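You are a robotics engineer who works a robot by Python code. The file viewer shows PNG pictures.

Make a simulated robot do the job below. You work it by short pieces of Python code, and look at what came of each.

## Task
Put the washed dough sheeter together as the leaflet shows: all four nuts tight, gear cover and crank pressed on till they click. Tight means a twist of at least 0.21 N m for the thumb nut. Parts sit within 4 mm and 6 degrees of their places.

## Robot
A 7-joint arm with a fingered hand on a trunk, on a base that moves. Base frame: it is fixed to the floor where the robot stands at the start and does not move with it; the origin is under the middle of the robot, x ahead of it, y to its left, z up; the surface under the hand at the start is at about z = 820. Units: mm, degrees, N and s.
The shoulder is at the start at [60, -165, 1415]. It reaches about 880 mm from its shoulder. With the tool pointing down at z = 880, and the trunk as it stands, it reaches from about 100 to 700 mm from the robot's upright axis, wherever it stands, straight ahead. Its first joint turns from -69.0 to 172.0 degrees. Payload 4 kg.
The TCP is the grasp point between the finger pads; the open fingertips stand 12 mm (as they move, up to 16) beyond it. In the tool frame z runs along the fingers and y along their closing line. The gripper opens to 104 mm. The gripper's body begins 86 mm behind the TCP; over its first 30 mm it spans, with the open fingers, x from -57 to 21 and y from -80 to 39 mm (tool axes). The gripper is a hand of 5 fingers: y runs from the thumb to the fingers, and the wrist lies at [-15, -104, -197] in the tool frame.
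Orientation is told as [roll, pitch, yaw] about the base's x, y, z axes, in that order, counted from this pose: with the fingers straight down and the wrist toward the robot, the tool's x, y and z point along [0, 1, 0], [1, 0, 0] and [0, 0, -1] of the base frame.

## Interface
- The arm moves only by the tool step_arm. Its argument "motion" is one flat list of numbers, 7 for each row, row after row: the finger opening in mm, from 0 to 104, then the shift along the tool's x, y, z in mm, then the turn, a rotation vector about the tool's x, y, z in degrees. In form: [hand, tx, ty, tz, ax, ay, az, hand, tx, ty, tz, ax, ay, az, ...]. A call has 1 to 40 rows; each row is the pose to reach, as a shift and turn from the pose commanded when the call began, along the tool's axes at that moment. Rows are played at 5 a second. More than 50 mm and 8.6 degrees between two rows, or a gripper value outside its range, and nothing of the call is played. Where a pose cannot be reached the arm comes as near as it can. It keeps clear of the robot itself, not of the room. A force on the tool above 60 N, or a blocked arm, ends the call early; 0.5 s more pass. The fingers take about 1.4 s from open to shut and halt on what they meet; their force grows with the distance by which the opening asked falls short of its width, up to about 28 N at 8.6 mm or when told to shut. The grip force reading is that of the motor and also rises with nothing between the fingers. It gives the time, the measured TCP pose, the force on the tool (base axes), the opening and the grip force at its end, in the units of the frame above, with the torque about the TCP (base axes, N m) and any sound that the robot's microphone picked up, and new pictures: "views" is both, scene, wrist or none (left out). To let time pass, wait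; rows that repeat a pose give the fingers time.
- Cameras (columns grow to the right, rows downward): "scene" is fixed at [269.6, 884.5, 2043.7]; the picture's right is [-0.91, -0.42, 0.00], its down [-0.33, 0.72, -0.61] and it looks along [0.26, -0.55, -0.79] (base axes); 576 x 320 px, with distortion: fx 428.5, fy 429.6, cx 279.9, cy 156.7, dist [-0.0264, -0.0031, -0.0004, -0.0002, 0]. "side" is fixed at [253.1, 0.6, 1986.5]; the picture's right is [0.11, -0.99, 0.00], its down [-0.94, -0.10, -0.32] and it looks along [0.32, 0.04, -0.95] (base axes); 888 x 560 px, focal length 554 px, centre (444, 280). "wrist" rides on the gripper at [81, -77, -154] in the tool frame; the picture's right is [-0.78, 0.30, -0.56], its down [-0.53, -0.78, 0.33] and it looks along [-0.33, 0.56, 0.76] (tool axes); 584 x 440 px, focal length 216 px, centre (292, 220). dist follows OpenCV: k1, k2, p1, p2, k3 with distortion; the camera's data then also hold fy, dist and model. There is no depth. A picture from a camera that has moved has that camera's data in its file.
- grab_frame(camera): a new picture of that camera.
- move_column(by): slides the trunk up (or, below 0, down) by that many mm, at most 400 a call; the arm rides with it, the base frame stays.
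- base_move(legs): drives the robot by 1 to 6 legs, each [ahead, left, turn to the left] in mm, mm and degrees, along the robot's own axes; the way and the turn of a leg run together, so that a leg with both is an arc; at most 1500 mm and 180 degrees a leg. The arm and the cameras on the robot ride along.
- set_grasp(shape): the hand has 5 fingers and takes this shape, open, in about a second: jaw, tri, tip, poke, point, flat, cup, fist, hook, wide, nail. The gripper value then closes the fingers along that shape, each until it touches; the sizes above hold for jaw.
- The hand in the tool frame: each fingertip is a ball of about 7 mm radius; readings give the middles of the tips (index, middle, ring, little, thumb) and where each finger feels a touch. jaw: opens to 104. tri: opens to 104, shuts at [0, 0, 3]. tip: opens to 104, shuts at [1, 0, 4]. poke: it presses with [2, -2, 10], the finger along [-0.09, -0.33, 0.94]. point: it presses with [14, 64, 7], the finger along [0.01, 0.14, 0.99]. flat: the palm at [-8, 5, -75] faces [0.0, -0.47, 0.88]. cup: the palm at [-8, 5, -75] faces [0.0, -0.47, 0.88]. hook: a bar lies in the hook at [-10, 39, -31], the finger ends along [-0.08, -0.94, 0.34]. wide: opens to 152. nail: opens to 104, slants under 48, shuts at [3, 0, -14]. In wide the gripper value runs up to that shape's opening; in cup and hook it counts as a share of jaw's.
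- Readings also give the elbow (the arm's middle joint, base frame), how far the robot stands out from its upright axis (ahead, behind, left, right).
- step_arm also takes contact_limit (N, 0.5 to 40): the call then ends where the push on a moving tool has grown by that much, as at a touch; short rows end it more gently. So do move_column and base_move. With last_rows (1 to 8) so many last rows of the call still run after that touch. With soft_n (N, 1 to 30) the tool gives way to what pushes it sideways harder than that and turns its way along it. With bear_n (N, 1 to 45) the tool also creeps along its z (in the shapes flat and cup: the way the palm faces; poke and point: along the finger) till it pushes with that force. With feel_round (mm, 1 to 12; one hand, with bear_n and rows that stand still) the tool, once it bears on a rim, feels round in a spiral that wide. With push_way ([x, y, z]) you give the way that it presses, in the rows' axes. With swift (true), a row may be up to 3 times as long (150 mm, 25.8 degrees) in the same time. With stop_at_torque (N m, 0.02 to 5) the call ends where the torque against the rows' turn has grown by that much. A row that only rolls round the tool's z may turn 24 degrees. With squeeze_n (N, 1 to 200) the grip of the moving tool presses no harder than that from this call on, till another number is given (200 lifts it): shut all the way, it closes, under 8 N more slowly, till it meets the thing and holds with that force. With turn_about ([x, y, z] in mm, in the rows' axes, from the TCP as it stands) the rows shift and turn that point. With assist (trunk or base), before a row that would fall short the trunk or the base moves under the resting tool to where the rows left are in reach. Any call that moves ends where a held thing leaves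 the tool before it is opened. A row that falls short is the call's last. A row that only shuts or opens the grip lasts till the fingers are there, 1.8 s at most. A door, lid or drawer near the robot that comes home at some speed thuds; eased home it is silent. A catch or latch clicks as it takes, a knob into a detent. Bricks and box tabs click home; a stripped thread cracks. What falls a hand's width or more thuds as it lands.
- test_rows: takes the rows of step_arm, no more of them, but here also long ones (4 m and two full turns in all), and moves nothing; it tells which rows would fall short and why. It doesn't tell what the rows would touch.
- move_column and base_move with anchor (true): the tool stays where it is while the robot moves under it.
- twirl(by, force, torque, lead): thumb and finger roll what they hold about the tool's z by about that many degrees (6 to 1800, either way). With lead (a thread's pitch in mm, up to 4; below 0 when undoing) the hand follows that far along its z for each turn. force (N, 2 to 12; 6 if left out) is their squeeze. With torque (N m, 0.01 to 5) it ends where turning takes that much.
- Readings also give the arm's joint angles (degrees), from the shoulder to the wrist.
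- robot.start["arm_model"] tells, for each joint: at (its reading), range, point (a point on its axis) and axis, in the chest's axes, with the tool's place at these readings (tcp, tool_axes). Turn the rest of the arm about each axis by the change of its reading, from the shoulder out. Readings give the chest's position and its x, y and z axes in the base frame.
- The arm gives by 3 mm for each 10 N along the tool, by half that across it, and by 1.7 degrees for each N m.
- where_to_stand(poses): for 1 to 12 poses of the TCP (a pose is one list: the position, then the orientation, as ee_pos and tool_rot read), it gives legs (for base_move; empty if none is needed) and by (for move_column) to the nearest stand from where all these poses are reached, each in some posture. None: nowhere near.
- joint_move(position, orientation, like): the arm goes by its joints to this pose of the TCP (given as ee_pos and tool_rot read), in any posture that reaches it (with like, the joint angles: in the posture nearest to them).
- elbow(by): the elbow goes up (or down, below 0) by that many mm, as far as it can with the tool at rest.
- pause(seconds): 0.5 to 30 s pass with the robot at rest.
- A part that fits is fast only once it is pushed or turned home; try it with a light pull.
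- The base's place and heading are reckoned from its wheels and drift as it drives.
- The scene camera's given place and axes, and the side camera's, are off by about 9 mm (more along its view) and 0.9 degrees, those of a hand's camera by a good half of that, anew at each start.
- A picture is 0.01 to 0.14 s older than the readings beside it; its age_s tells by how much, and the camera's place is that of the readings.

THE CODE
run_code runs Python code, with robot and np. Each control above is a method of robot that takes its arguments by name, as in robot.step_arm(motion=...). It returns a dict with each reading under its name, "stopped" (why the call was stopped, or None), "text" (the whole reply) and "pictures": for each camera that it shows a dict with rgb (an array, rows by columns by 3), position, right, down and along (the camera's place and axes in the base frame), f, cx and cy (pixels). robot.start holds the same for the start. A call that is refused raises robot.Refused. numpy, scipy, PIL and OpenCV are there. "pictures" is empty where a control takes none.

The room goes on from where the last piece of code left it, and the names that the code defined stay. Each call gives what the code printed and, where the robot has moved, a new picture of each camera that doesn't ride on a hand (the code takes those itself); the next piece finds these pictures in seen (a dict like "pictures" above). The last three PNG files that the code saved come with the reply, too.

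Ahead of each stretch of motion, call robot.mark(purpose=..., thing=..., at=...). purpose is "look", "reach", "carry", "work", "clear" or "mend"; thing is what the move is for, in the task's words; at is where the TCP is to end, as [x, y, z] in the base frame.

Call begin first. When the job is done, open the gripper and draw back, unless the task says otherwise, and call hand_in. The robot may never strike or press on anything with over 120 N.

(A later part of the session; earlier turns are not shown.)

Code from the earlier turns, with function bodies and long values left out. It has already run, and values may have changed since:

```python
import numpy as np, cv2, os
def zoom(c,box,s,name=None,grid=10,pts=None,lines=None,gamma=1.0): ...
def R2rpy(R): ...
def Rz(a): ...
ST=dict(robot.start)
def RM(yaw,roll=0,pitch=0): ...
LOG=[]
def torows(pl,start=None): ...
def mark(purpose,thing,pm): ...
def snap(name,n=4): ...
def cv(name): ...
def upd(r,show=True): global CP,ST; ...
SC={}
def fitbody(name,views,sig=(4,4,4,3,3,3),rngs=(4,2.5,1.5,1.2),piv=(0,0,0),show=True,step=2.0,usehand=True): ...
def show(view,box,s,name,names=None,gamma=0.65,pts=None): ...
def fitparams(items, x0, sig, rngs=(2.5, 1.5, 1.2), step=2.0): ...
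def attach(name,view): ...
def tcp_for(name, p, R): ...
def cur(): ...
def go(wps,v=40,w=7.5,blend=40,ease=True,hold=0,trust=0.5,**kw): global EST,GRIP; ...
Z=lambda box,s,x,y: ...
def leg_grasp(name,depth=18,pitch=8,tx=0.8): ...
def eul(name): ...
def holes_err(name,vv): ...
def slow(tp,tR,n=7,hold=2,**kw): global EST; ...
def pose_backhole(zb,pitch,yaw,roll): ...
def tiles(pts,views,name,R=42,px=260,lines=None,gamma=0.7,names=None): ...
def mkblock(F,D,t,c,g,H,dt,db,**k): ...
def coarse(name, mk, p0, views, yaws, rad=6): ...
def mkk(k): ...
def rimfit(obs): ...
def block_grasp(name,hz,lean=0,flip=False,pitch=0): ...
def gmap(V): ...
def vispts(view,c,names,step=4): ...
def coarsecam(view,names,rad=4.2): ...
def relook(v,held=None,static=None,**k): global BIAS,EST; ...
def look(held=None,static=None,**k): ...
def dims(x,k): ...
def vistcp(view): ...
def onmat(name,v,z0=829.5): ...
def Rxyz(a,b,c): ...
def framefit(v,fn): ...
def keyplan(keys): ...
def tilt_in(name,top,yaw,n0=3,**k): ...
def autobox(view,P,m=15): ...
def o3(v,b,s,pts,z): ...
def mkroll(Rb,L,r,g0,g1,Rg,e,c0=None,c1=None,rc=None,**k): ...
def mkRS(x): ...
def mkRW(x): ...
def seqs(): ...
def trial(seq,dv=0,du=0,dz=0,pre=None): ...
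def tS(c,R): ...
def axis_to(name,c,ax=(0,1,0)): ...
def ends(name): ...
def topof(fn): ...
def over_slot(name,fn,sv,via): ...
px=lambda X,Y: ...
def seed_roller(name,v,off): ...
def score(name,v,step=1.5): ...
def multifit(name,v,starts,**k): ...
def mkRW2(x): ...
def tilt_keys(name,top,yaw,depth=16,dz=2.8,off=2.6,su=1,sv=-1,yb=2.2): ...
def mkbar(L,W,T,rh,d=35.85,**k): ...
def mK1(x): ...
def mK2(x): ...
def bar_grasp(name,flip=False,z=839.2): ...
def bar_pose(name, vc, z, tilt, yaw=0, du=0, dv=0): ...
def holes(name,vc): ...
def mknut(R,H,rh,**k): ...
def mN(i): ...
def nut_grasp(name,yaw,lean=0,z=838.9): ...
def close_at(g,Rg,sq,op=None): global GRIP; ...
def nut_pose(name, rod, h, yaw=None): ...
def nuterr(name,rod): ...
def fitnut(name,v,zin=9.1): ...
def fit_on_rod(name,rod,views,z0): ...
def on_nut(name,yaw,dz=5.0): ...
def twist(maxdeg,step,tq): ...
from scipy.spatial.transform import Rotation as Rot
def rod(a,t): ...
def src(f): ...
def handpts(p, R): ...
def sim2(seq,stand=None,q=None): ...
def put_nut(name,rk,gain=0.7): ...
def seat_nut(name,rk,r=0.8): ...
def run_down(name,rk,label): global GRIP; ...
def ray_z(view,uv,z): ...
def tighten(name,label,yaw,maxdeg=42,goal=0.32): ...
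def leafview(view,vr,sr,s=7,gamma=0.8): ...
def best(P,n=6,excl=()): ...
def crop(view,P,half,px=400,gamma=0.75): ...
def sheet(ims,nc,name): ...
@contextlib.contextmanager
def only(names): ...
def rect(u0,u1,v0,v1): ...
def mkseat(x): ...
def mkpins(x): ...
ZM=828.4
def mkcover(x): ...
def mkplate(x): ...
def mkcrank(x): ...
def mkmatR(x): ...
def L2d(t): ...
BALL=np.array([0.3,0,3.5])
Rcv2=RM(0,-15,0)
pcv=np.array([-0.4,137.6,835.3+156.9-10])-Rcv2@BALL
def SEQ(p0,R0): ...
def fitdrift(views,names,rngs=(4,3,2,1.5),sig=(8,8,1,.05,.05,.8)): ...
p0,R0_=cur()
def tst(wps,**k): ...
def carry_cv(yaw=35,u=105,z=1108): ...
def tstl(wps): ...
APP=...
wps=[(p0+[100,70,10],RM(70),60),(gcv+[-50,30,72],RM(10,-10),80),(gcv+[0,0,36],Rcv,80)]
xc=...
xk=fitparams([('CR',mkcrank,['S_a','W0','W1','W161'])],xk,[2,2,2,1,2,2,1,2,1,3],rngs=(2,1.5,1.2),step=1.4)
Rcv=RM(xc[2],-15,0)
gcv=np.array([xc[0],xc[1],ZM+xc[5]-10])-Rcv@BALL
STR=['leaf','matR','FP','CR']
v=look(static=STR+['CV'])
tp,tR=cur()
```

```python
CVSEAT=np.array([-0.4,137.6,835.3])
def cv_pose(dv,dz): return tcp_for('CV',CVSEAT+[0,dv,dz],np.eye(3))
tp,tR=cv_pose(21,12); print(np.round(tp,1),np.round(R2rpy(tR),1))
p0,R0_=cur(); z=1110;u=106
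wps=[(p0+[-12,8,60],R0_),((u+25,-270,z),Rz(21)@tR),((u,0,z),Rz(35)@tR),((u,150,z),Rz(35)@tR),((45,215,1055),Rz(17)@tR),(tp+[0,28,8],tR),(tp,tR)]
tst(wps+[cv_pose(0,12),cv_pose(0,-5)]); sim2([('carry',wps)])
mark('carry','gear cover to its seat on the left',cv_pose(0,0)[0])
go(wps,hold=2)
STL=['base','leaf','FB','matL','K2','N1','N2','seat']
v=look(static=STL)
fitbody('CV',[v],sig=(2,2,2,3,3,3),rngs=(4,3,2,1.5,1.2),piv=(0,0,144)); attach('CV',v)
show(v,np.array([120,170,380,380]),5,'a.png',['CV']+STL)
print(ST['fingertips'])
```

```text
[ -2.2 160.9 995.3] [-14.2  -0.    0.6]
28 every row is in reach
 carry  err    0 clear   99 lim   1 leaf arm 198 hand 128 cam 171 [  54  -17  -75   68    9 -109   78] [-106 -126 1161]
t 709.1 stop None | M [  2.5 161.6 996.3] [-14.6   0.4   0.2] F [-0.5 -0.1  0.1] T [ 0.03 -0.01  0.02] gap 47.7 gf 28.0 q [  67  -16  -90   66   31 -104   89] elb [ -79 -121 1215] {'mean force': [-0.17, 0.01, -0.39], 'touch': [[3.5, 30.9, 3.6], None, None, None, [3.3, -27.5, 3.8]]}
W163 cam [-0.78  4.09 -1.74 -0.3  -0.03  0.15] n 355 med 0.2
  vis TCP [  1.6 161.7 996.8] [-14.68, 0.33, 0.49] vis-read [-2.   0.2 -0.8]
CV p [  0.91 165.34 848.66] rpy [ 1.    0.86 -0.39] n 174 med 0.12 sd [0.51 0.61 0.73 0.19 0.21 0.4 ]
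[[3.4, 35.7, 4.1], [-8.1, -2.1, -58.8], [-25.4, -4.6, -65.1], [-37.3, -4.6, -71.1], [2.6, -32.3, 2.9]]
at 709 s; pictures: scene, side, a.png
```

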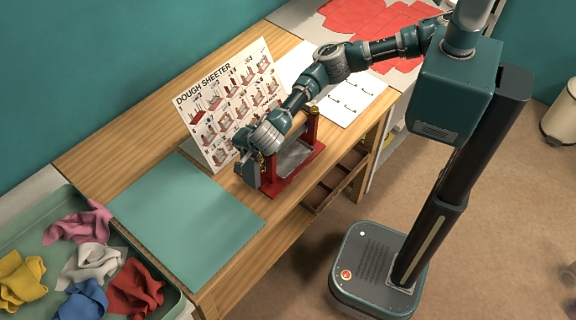

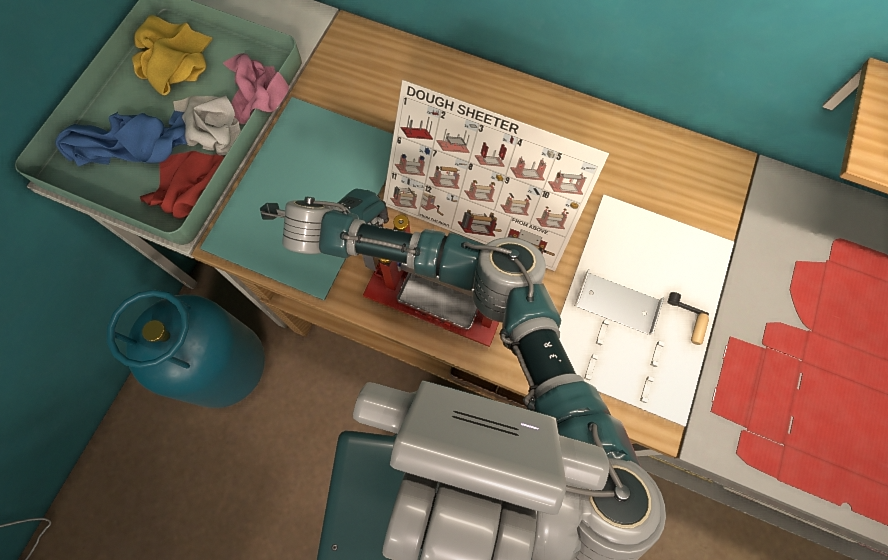

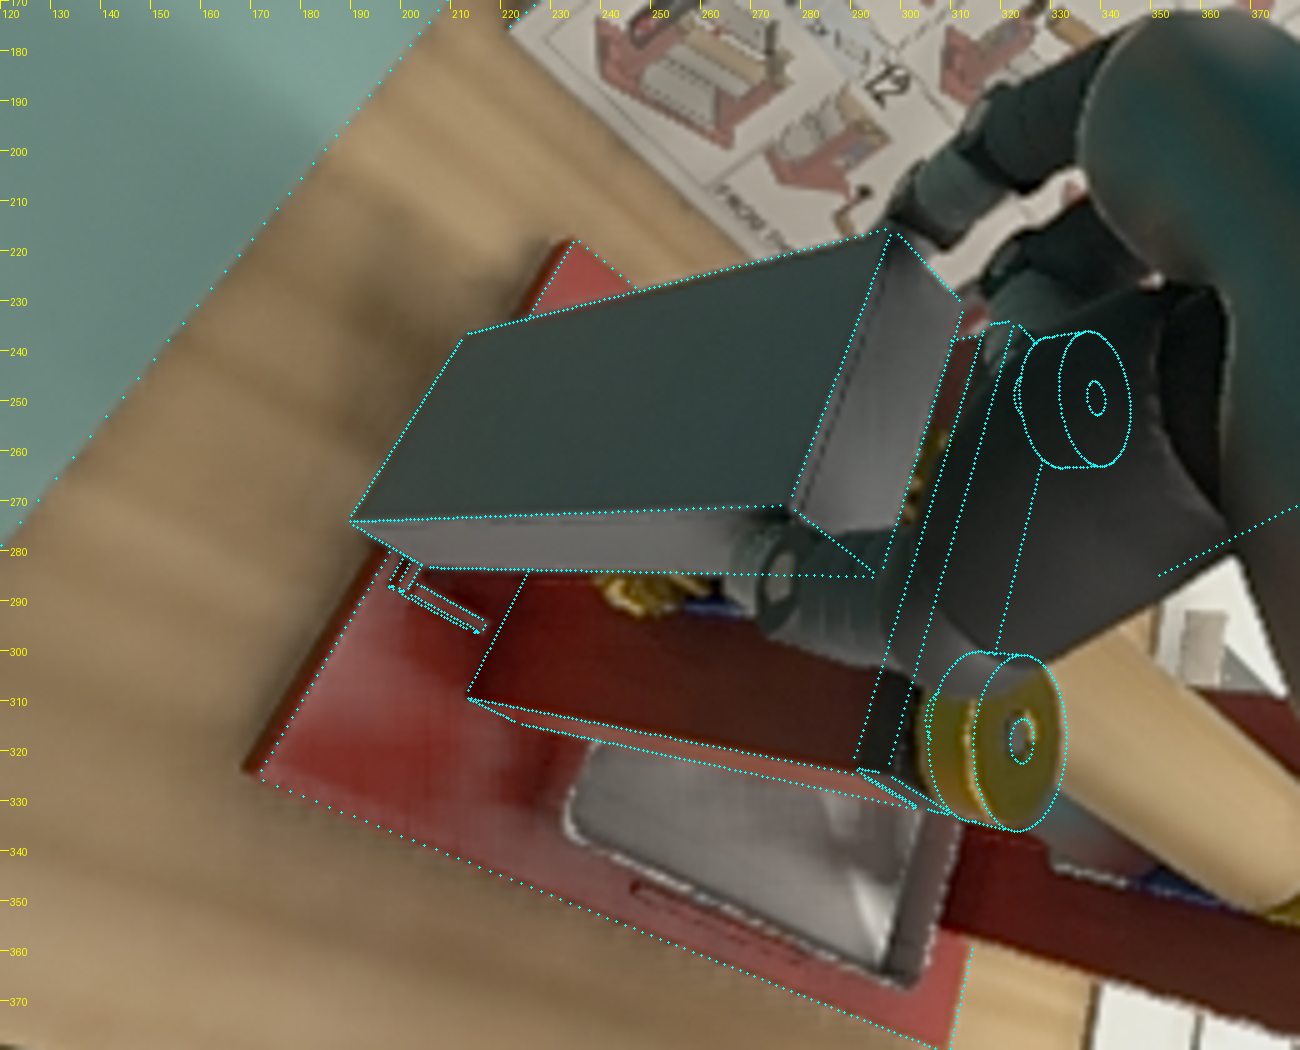

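```python
for k in('RS','RW'):
    b=SC[k]; print(k,[(np.round(b.R@a+b.p,1).tolist(),np.round(b.R@c_+b.p,1).tolist(),round(float(r_),1)) for a,c_,r_ in b.cyls])
CVSEAT=np.array([-0.2,137.6,835.3])
tp,tR=cv_pose(16,11)
slow(tp,tR,n=4,hold=2)
def cvlook(sig=(2,2,1,2,2,2)):
    v=look(static=STL); fitbody('CV',[v],sig=sig,rngs=(3,2,1.5,1.2),piv=(0,0,144)); attach('CV',v)
    b=SC['CV']; print(' bottom',np.round(b.p-CVSEAT,1),'top',np.round(b.p+b.R[:,2]*xc[5]-CVSEAT,1),ST['fingertips'][0],ST['fingertips'][4]); return v
v=cvlook()
show(v,np.array([160,200,350,340]),7,'a.png',['CV']+STL)
```

```text
RS [([0.9, -93.4, 915.9], [-0.1, 91.9, 916.1], 21.6), ([-0.1, 91.9, 916.1], [-0.3, 127.3, 916.2], 5.8), ([1.2, -147.5, 915.8], [0.9, -93.4, 915.9], 5.8), ([-0.3, 127.3, 916.2], [-0.4, 137.7, 916.2], 23.6), ([1.2, -133.7, 915.8], [1.1, -129.2, 915.8], 8.7)]
RW [([0.1, -94.3, 962.1], [-0.2, 91.5, 961.7], 21.9), ([-0.2, 91.5, 961.7], [-0.3, 126.6, 961.7], 5.9), ([0.1, -129.4, 962.1], [0.1, -94.3, 962.1], 5.9), ([-0.3, 126.6, 961.7], [-0.3, 137.1, 961.7], 24.5)]
t 710.4 stop None | M [ -0.5 152.6 992. ] [-15.3  -0.4   0.4] F [-0.5  0.   0.3] T [-0.   -0.03  0.  ] gap 47.7 gf 28.1 q [  66  -15  -91   69   30 -105   90] elb [ -72 -128 1212] {'mean force': [-0.18, -0.41, 0.51], 'touch': [[2.8, 30.9, 3.6], None, None, None, [2.7, -28.1, 2.3]]}
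W164 cam [ 0.81  4.17 -1.82 -0.24  0.02  0.2 ] n 375 med 0.18
  vis TCP [ -1.1 152.2 993.2] [-15.29, -0.45, 0.74] vis-read [-2.3 -0.3  0.2]
CV p [  0.21 155.48 845.52] rpy [ 0.85 -0.04  0.02] n 174 med 0.13 sd [0.52 0.61 0.72 0.22 0.21 0.43]
 bottom [ 0.4 17.9 10.2] top [  0.3  15.5 167.1] [3.4, 35.7, 4.1] [2.0, -32.1, 3.0]
at 710 s; pictures: scene, side, a.png
```

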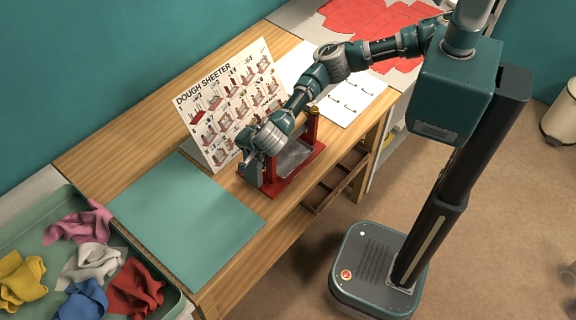

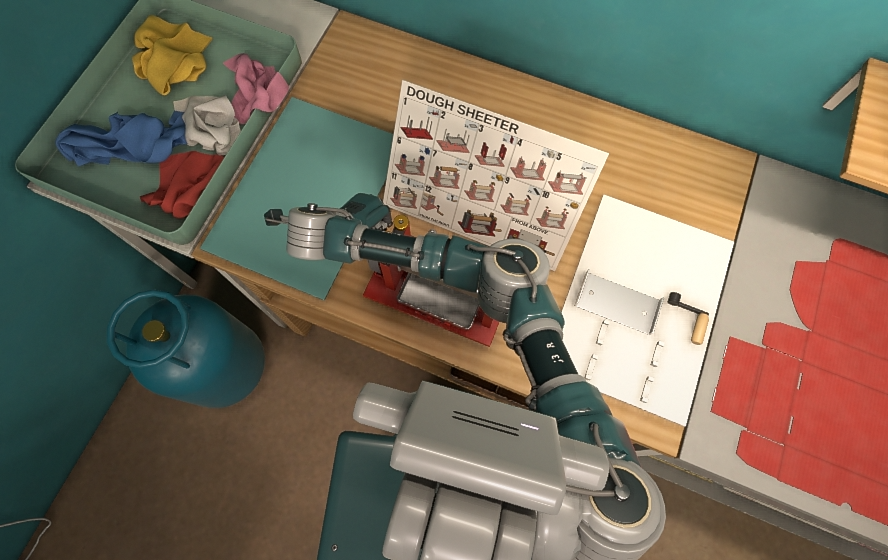

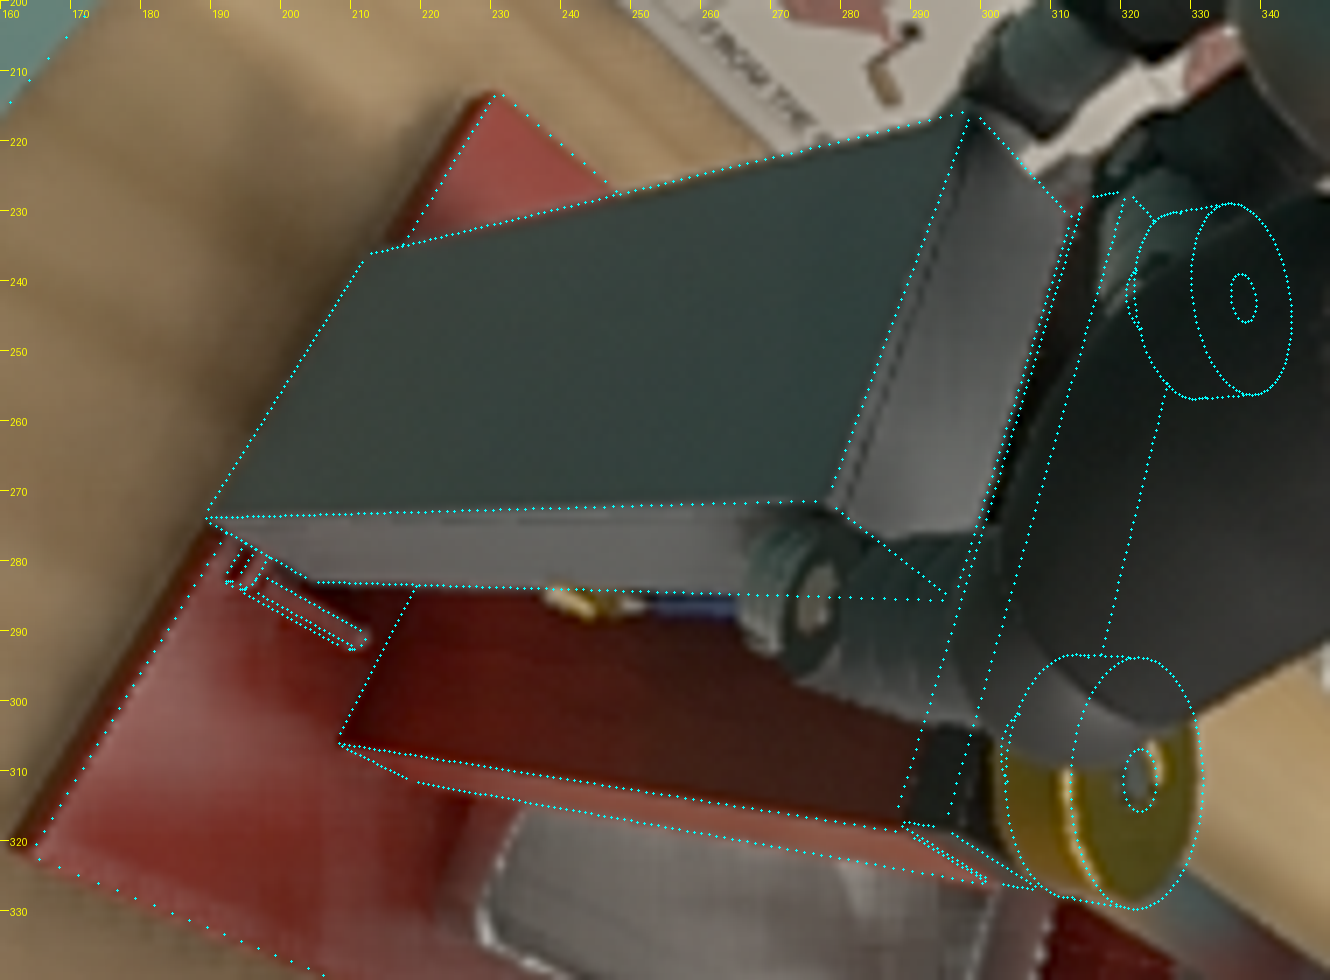

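```python
tp,tR=cv_pose(-0.5,9.5)
slow(tp,tR,n=5,hold=2,contact_limit=4)
v=cvlook()
show(v,np.array([160,200,350,340]),7,'a.png',['CV']+STL)
```

```text
t 712.0 stop None | M [ -1.6 136.  992.3] [-16.3  -0.4   0.5] F [-0.3  1.  -0.5] T [-0.    0.01 -0.01] gap 47.7 gf 28.1 q [  66  -12  -91   72   30 -107   90] elb [ -63 -141 1209] {'mean force': [-0.3, -0.05, -0.54], 'touch': [[2.7, 30.9, 3.9], None, None, None, [2.3, -27.9, 3.0]]}
W165 cam [ 0.57  3.31 -2.21 -0.22  0.07  0.21] n 406 med 0.25
  vis TCP [ -1.6 136.6 993.1] [-16.23, -0.42, 0.72] vis-read [-2.1  0.5  0.5]
CV p [ -1.11 135.31 845.44] rpy [-0.8   0.34  0.54] n 171 med 0.13 sd [0.46 0.55 0.59 0.18 0.2  0.41]
 bottom [-0.9 -2.3 10.1] top [  0.   -0.1 167. ] [3.4, 35.7, 4.1] [2.0, -32.1, 3.0]
at 712 s; pictures: scene, side, a.png
```

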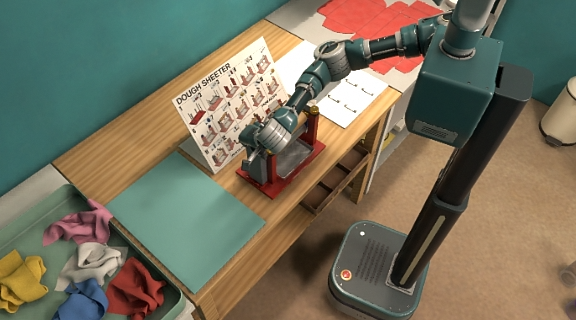

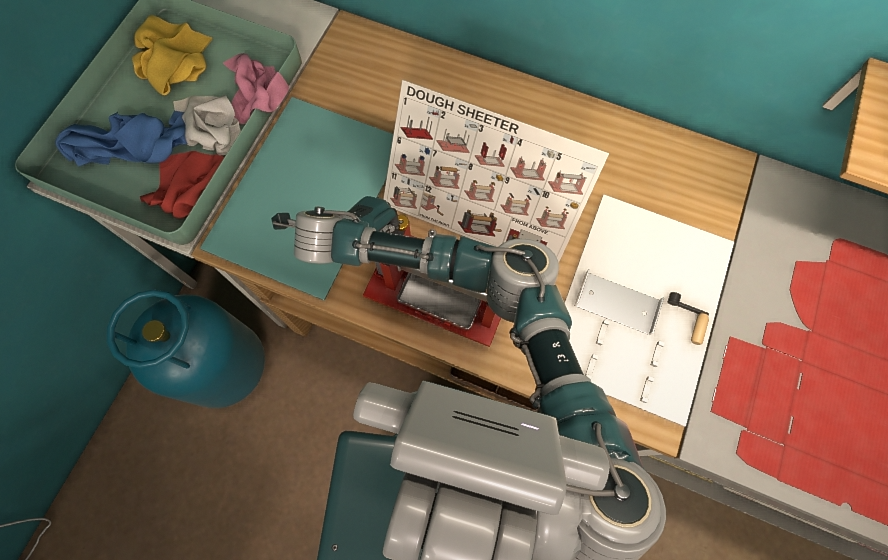

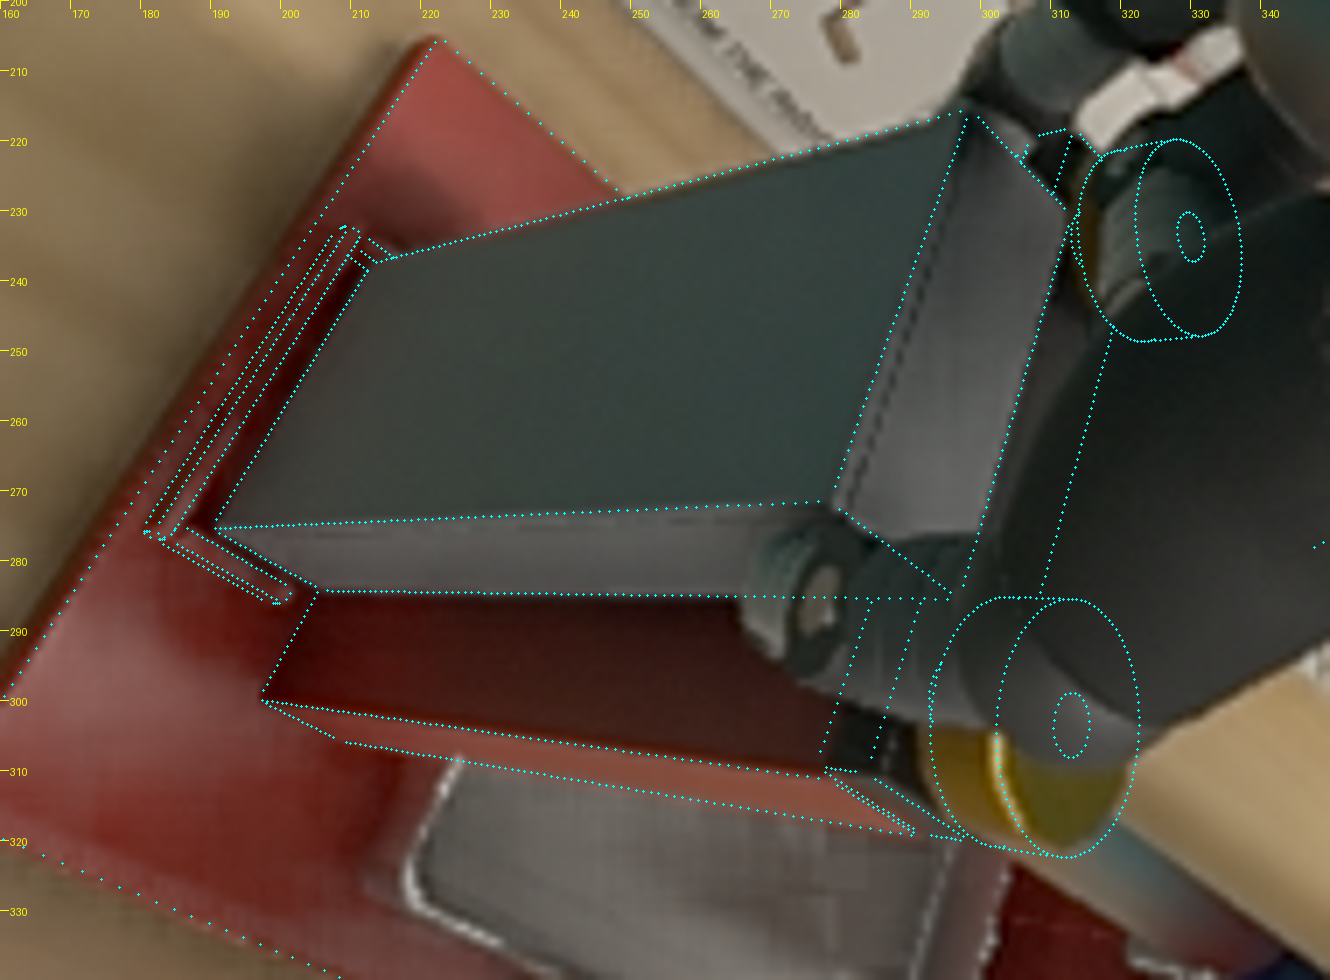

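```python
CVSEAT=np.array([-0.2,137.3,835.3])
b=SC['CV']; Rh=Rot.from_rotvec(0.35*Rot.from_matrix(b.R).as_rotvec()).as_matrix()
def cvp(dz): return tcp_for('CV',CVSEAT+[-0.2,-0.6,dz],Rh)
r=upd(robot.step_arm(motion=torows(keyplan([(cvp(7.5),2),(cvp(-3),5)])),contact_limit=4)); print([l for l in r['text'].split('\n') if 'sound' in l])
v=cvlook()
show(v,np.array([160,200,350,340]),7,'a.png',['CV']+STL)
```

```text
t 714.0 stop stopped in row 7: the force on the tool changed by as much as was asked; the commanded pose now lies on the row's line, as far along as the tool got | M [ -1.9 137.3 984.4] [-15.9  -0.6   0.4] F [-0.5 -0.2  0.3] T [-0.03  0.03 -0.02] gap 47.7 gf 27.9 q [  65  -12  -91   72   30 -106   91] elb [ -68 -139 1208] {'touch': [[2.3, 30.5, 3.9], None, None, None, [1.5, -28.6, 3.6]], 'stopped in row 7': "the force on the tool changed by as much as was asked; the commanded pose now lies on the row's line, as far along as the tool got"}
[]
W166 cam [ 0.11  4.76 -2.67 -0.22 -0.13  0.14] n 388 med 0.2
  vis TCP [ -1.7 136.7 984.5] [-15.97, -0.76, 0.71] vis-read [-1.9 -0.4  0.4]
CV p [ -1.5  137.05 837.17] rpy [-0.29  0.36  0.02] n 171 med 0.16 sd [0.5  0.61 0.67 0.2  0.23 0.42]
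 bottom [-1.3 -0.3  1.9] top [ -0.3   0.5 158.7] [3.4, 35.7, 4.1] [2.0, -32.1, 3.0]
at 714 s; pictures: scene, side, a.png
```

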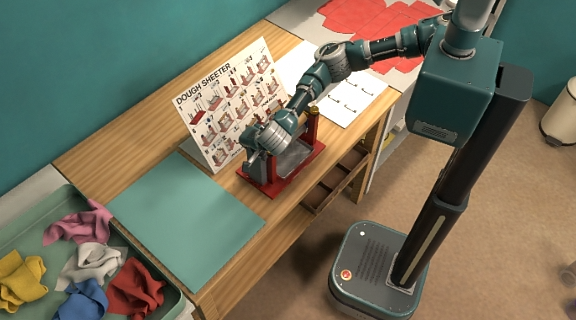

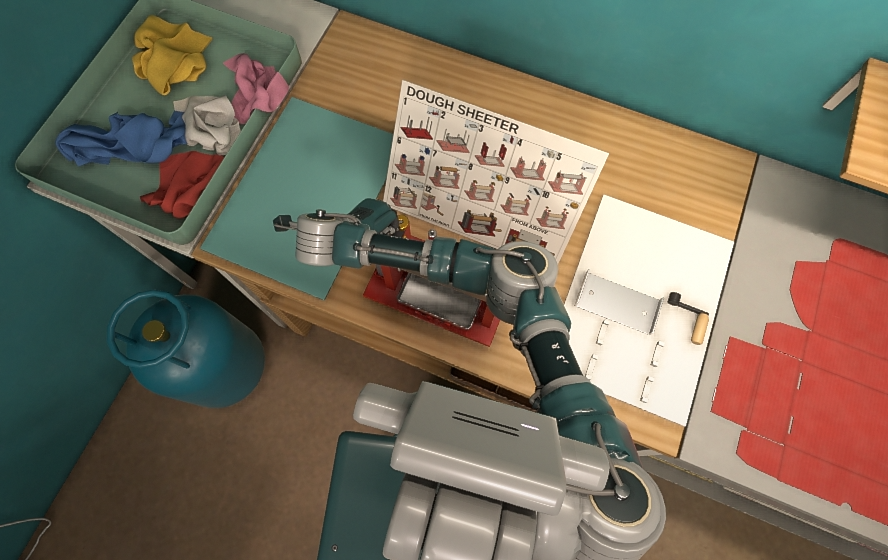

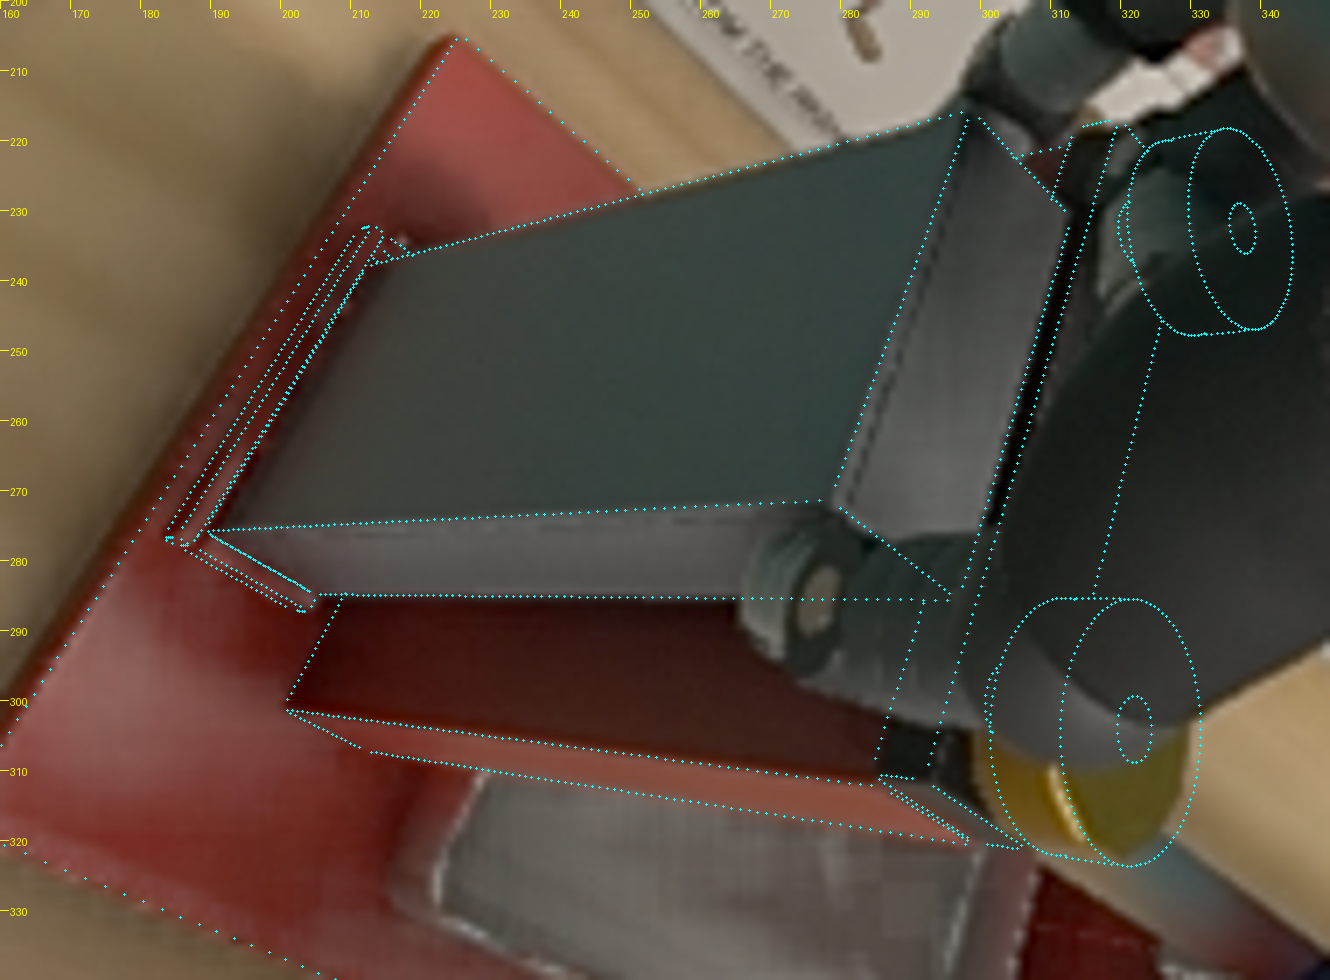

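```python
def snd(r): return [l for l in r['text'].split('\n') if 'sound' in l.lower() or 'click' in l.lower()]
p0,R0_=cur(); mark('work','press the gear cover till it clicks',p0-[0,0,2])
r=upd(robot.step_arm(motion=torows(keyplan([((p0+[0.5,0,-12],R0_),8)])),contact_limit=22)); print(snd(r))
v=cvlook()
show(v,np.array([160,200,350,340]),7,'a.png',['CV']+STL)
```

```text
t 716.1 stop None | M [ -1.5 137.5 983.9] [-15.7  -0.9   0.2] F [-3.  -1.2 19.5] T [-0.    0.08 -0.23] gap 47.3 gf 27.9 q [  65  -13  -91   71   29 -106   91] elb [ -71 -139 1203] {'touch': [[0.8, 31.2, 3.6], None, None, None, [-0.7, -27.1, 2.9]]}
[]
W167 cam [-1.32  4.65 -1.95 -0.34  0.01  0.18] n 367 med 0.21
  vis TCP [ -1.9 137.8 982.5] [-15.68, -1.01, 0.48] vis-read [-2.3  0.2 -1. ]
CV p [ -1.13 137.11 837.31] rpy [ 0.03  0.05 -0.04] n 169 med 0.15 sd [0.54 0.72 0.76 0.23 0.23 0.44]
 bottom [-0.9 -0.2  2. ] top [ -0.8  -0.3 158.9] [1.5, 34.4, 4.1] [-0.3, -31.9, 3.0]
at 716 s; pictures: scene, side, a.png
```

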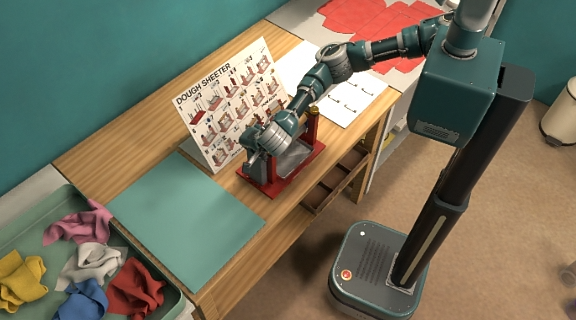

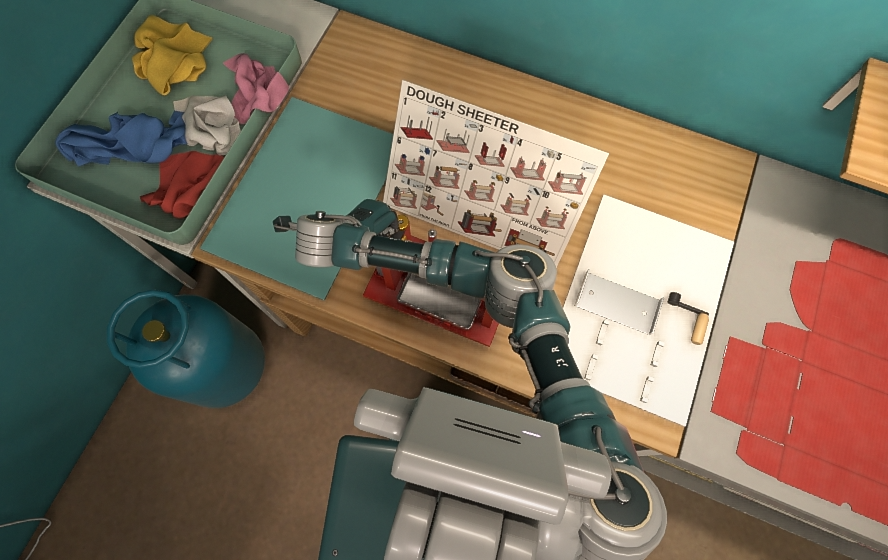

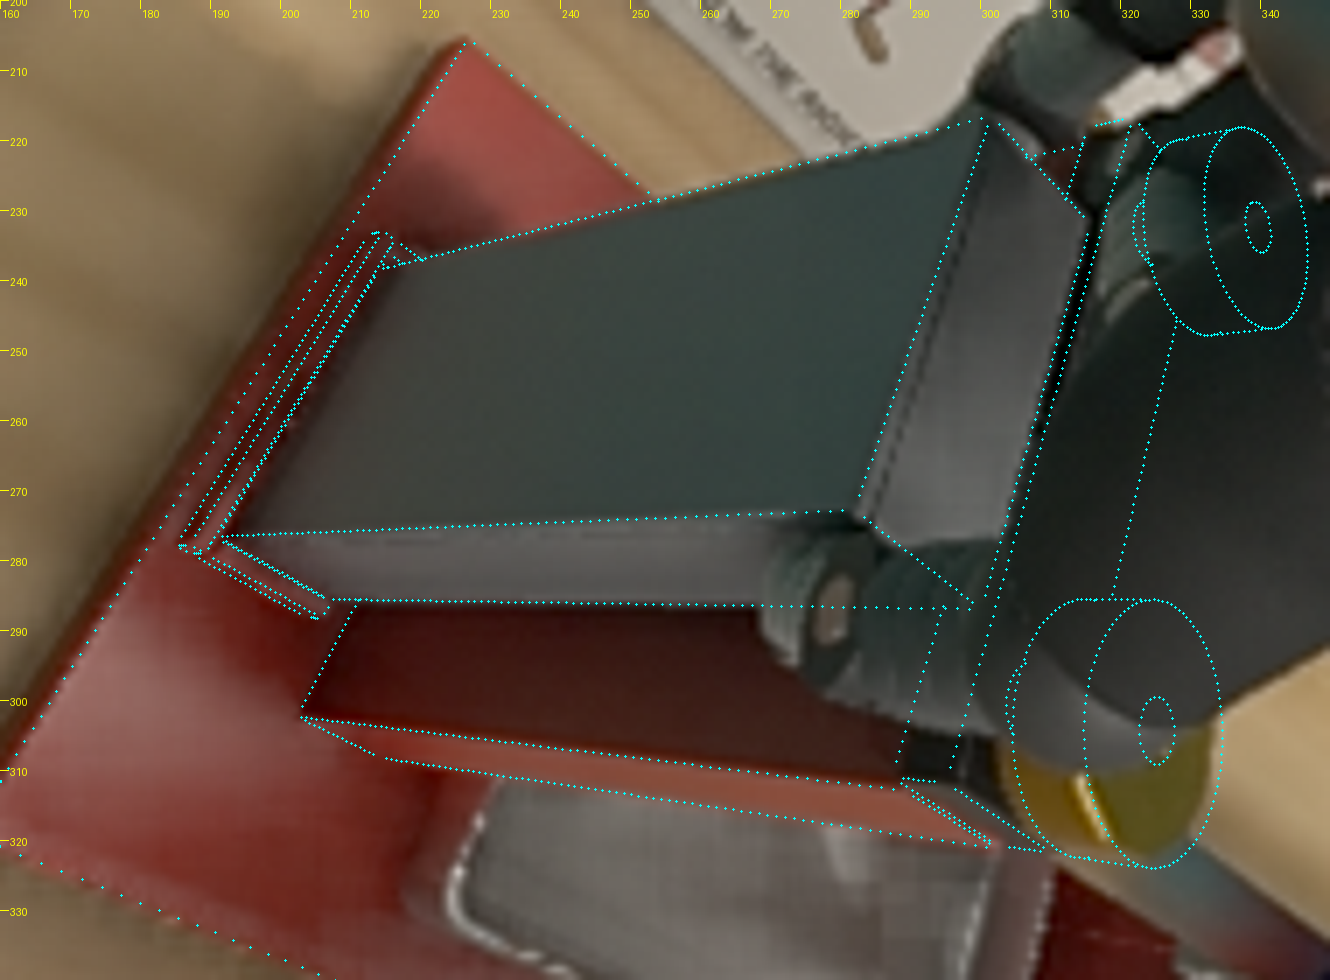

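```python
print(LOG[-1]); print([ (i,l) for i,t in enumerate(LOG) for l in t.split('\n') if any(w in l.lower() for w in('sound','click','thud','heard'))])
p0,R0_=cur()
r=upd(robot.step_arm(motion=torows(keyplan([((p0+[0,0,-9],R0_),6)])),contact_limit=15)); print(snd(r))
v=cvlook()
show(v,np.array([160,200,350,340]),7,'a.png',['CV']+STL)
```

```text
time_s: 716.1
ee_pos: [659.9, 158.3, 983.7]
tool_rot: [-15.7, -0.9, -16.0]
ft_force: [-3.2, -0.3, 19.5]
torque: [0.02, 0.08, -0.23]
finger_gap: 47.3
grip_force: 27.9
shape: tip
fingertips: [[1.5, 34.4, 4.1], [-8.1, -2.1, -58.8], [-25.4, -4.6, -65.1], [-37.3, -4.6, -71.1], [-0.3, -31.9, 3.0]]
touch: [[0.8, 31.2, 3.6], -, -, -, [-0.7, -27.1, 2.9]]
joint angles: [64.7, -12.8, -91.1, 70.8, 29.0, -105.6, 90.8]
elbow: [514.5, -87.5, 1202.4]
joints allow a turn about the tool's z of: [30.0, -150.0]
trunk travel left (down, up): [-839.0, 71.0]
robot x, y, heading: [160.0, -15.5, -0.9]
stands out: [554.0, 240.0, 294.0, 240.0]
chest position: [160.2, -15.0, 1343.9]
chest axes: [[0.9999, -0.0139, 0.0002], [0.0139, 0.9999, 0.0007], [-0.0002, -0.0007, 1.0]]
[]
t 718.1 stop stopped in row 6: the force on the tool changed by as much as was asked; the commanded pose now lies on the row's line, as far along as the tool got | M [ -1.3 143.4 983.1] [-15.4  -1.2  -0.2] F [-2.5 -0.4  7.7] T [-0.    0.04 -0.13] gap 47.4 gf 27.2 q [  65  -14  -91   70   28 -106   91] elb [ -71 -137 1207] {'touch': [[1.7, 31.6, 4.2], None, None, None, [-3.0, -27.9, 3.3]], 'stopped in row 6': "the force on the tool changed by as much as was asked; the commanded pose now lies on the row's line, as far along as the tool got"}
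[]
W168 cam [ 1.04  4.39 -0.85 -0.17  0.1   0.23] n 356 med 0.21
  vis TCP [ -0.8 142.4 984.1] [-15.43, -1.12, 0.06] vis-read [-1.6 -0.9  0.5]
CV p [ -2.39 137.35 838.81] rpy [-1.64  0.87  1.61] n 155 med 0.16 sd [0.49 0.6  0.65 0.21 0.24 0.47]
 bottom [-2.2  0.1  3.5] top [  0.1   4.6 160.3] [1.9, 33.9, 3.6] [-1.9, -32.1, 2.4]
at 718 s; pictures: scene, side, a.png
```

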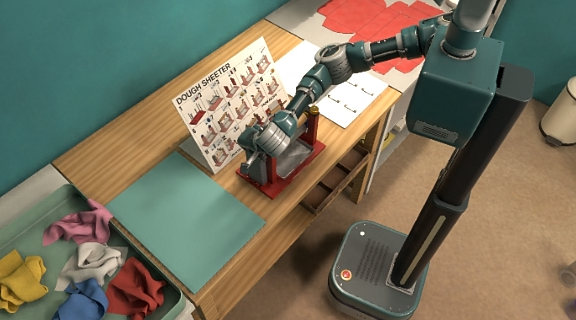

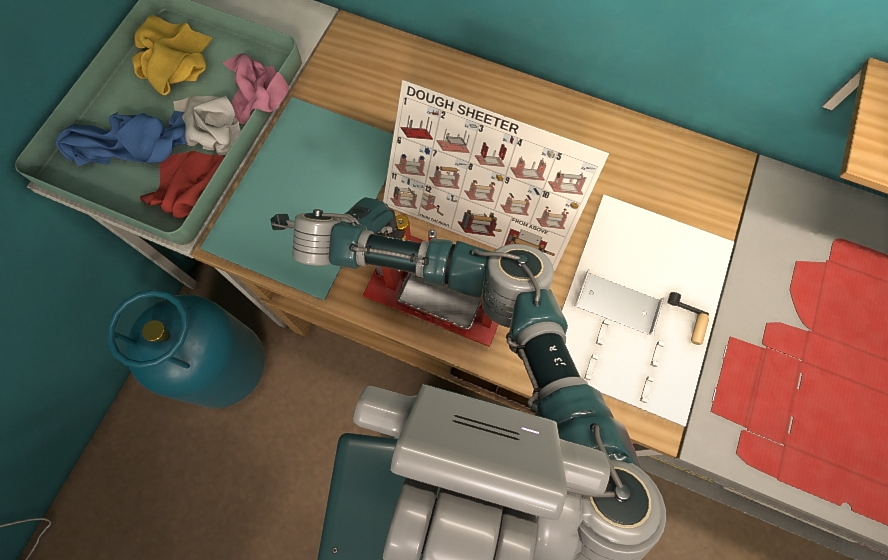

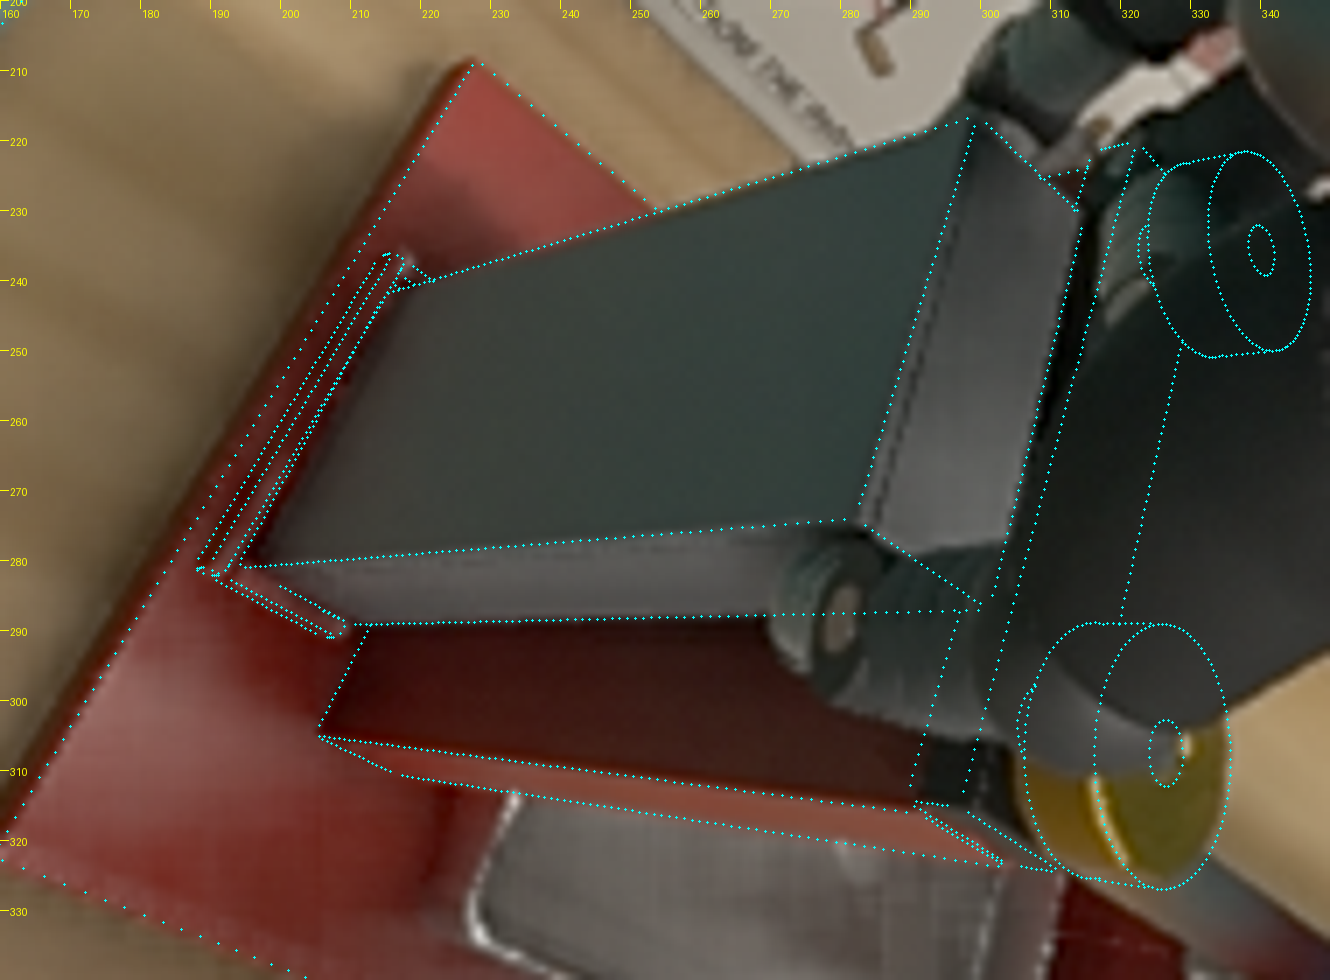

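```python
for t in LOG[-9:]:
    d=L2d(t); print(d.get('time_s'),d.get('ee_pos'),d.get('tool_rot'),'F',d.get('ft_force'),'T',d.get('torque'),d.get('chest position'),d.get('fingertips')[:20])
snap('S_c',12); snap('C_c',12)
P=np.array([[-85,160,830],[85,160,830],[0,137,1020],[-85,90,830]])
show('S_c',autobox('S_c',P,6),12,'a.png',['CV','base','seat','FB','N1'])
show('C_c',autobox('C_c',P,6),14,'b.png',['CV','base','seat','FB','N1'])
zoom(cv('W167'),np.array([175,222,245,302]),14,gamma=0.45).save('c.png')
```

```text
699.0 [750.2, -541.7, 1014.6] [-15.0, 0.0, -17.1] F [-0.7, -0.2, 0.5] T [-0.02, 0.01, -0.01] [163.6, -18.4, 1344.0] [[-0.9, 46.3, 3.7], 
700.4 [752.9, -545.1, 981.7] [-15.0, 0.0, -17.1] F [0.4, -0.3, -1.1] T [0.01, -0.02, 0.04] [164.0, -18.4, 1344.0] [[-0.9, 46.3, 3.7], 
702.2 [751.7, -542.4, 977.6] [-14.9, 0.1, -16.6] F [0.5, 0.8, 1.0] T [0.02, -0.02, 0.0] [164.0, -18.5, 1344.0] [[0.5, 35.0, 3.6], [
709.1 [669.8, 179.9, 997.9] [-14.6, 0.4, -16.0] F [-0.5, 0.0, 0.1] T [0.03, -0.02, 0.02] [163.9, -13.4, 1345.5] [[3.4, 35.7, 4.1], [
710.4 [665.2, 171.3, 993.4] [-15.3, -0.4, -15.8] F [-0.5, 0.2, 0.3] T [-0.01, -0.03, 0.0] [163.8, -13.4, 1345.5] [[3.4, 35.7, 4.1], [
712.0 [660.1, 156.0, 992.8] [-16.3, -0.4, -15.7] F [0.0, 1.0, -0.5] T [0.0, 0.01, -0.01] [163.9, -13.6, 1345.5] [[3.4, 35.7, 4.1], [
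714.0 [658.7, 157.5, 984.7] [-16.0, -0.6, -15.8] F [-0.5, -0.1, 0.3] T [-0.02, 0.04, -0.02] [163.6, -13.6, 1345.5] [[3.4, 35.7, 4.1], [
716.1 [659.9, 158.3, 983.7] [-15.7, -0.9, -16.0] F [-3.2, -0.3, 19.5] T [0.02, 0.08, -0.23] [160.2, -15.0, 1343.9] [[1.5, 34.4, 4.1], [
718.1 [661.8, 162.8, 983.0] [-15.4, -1.3, -16.3] F [-2.5, 0.3, 7.7] T [0.01, 0.04, -0.13] [161.5, -13.8, 1344.4] [[1.9, 33.9, 3.6], [
at 718 s; pictures: a.png, b.png, c.png
```

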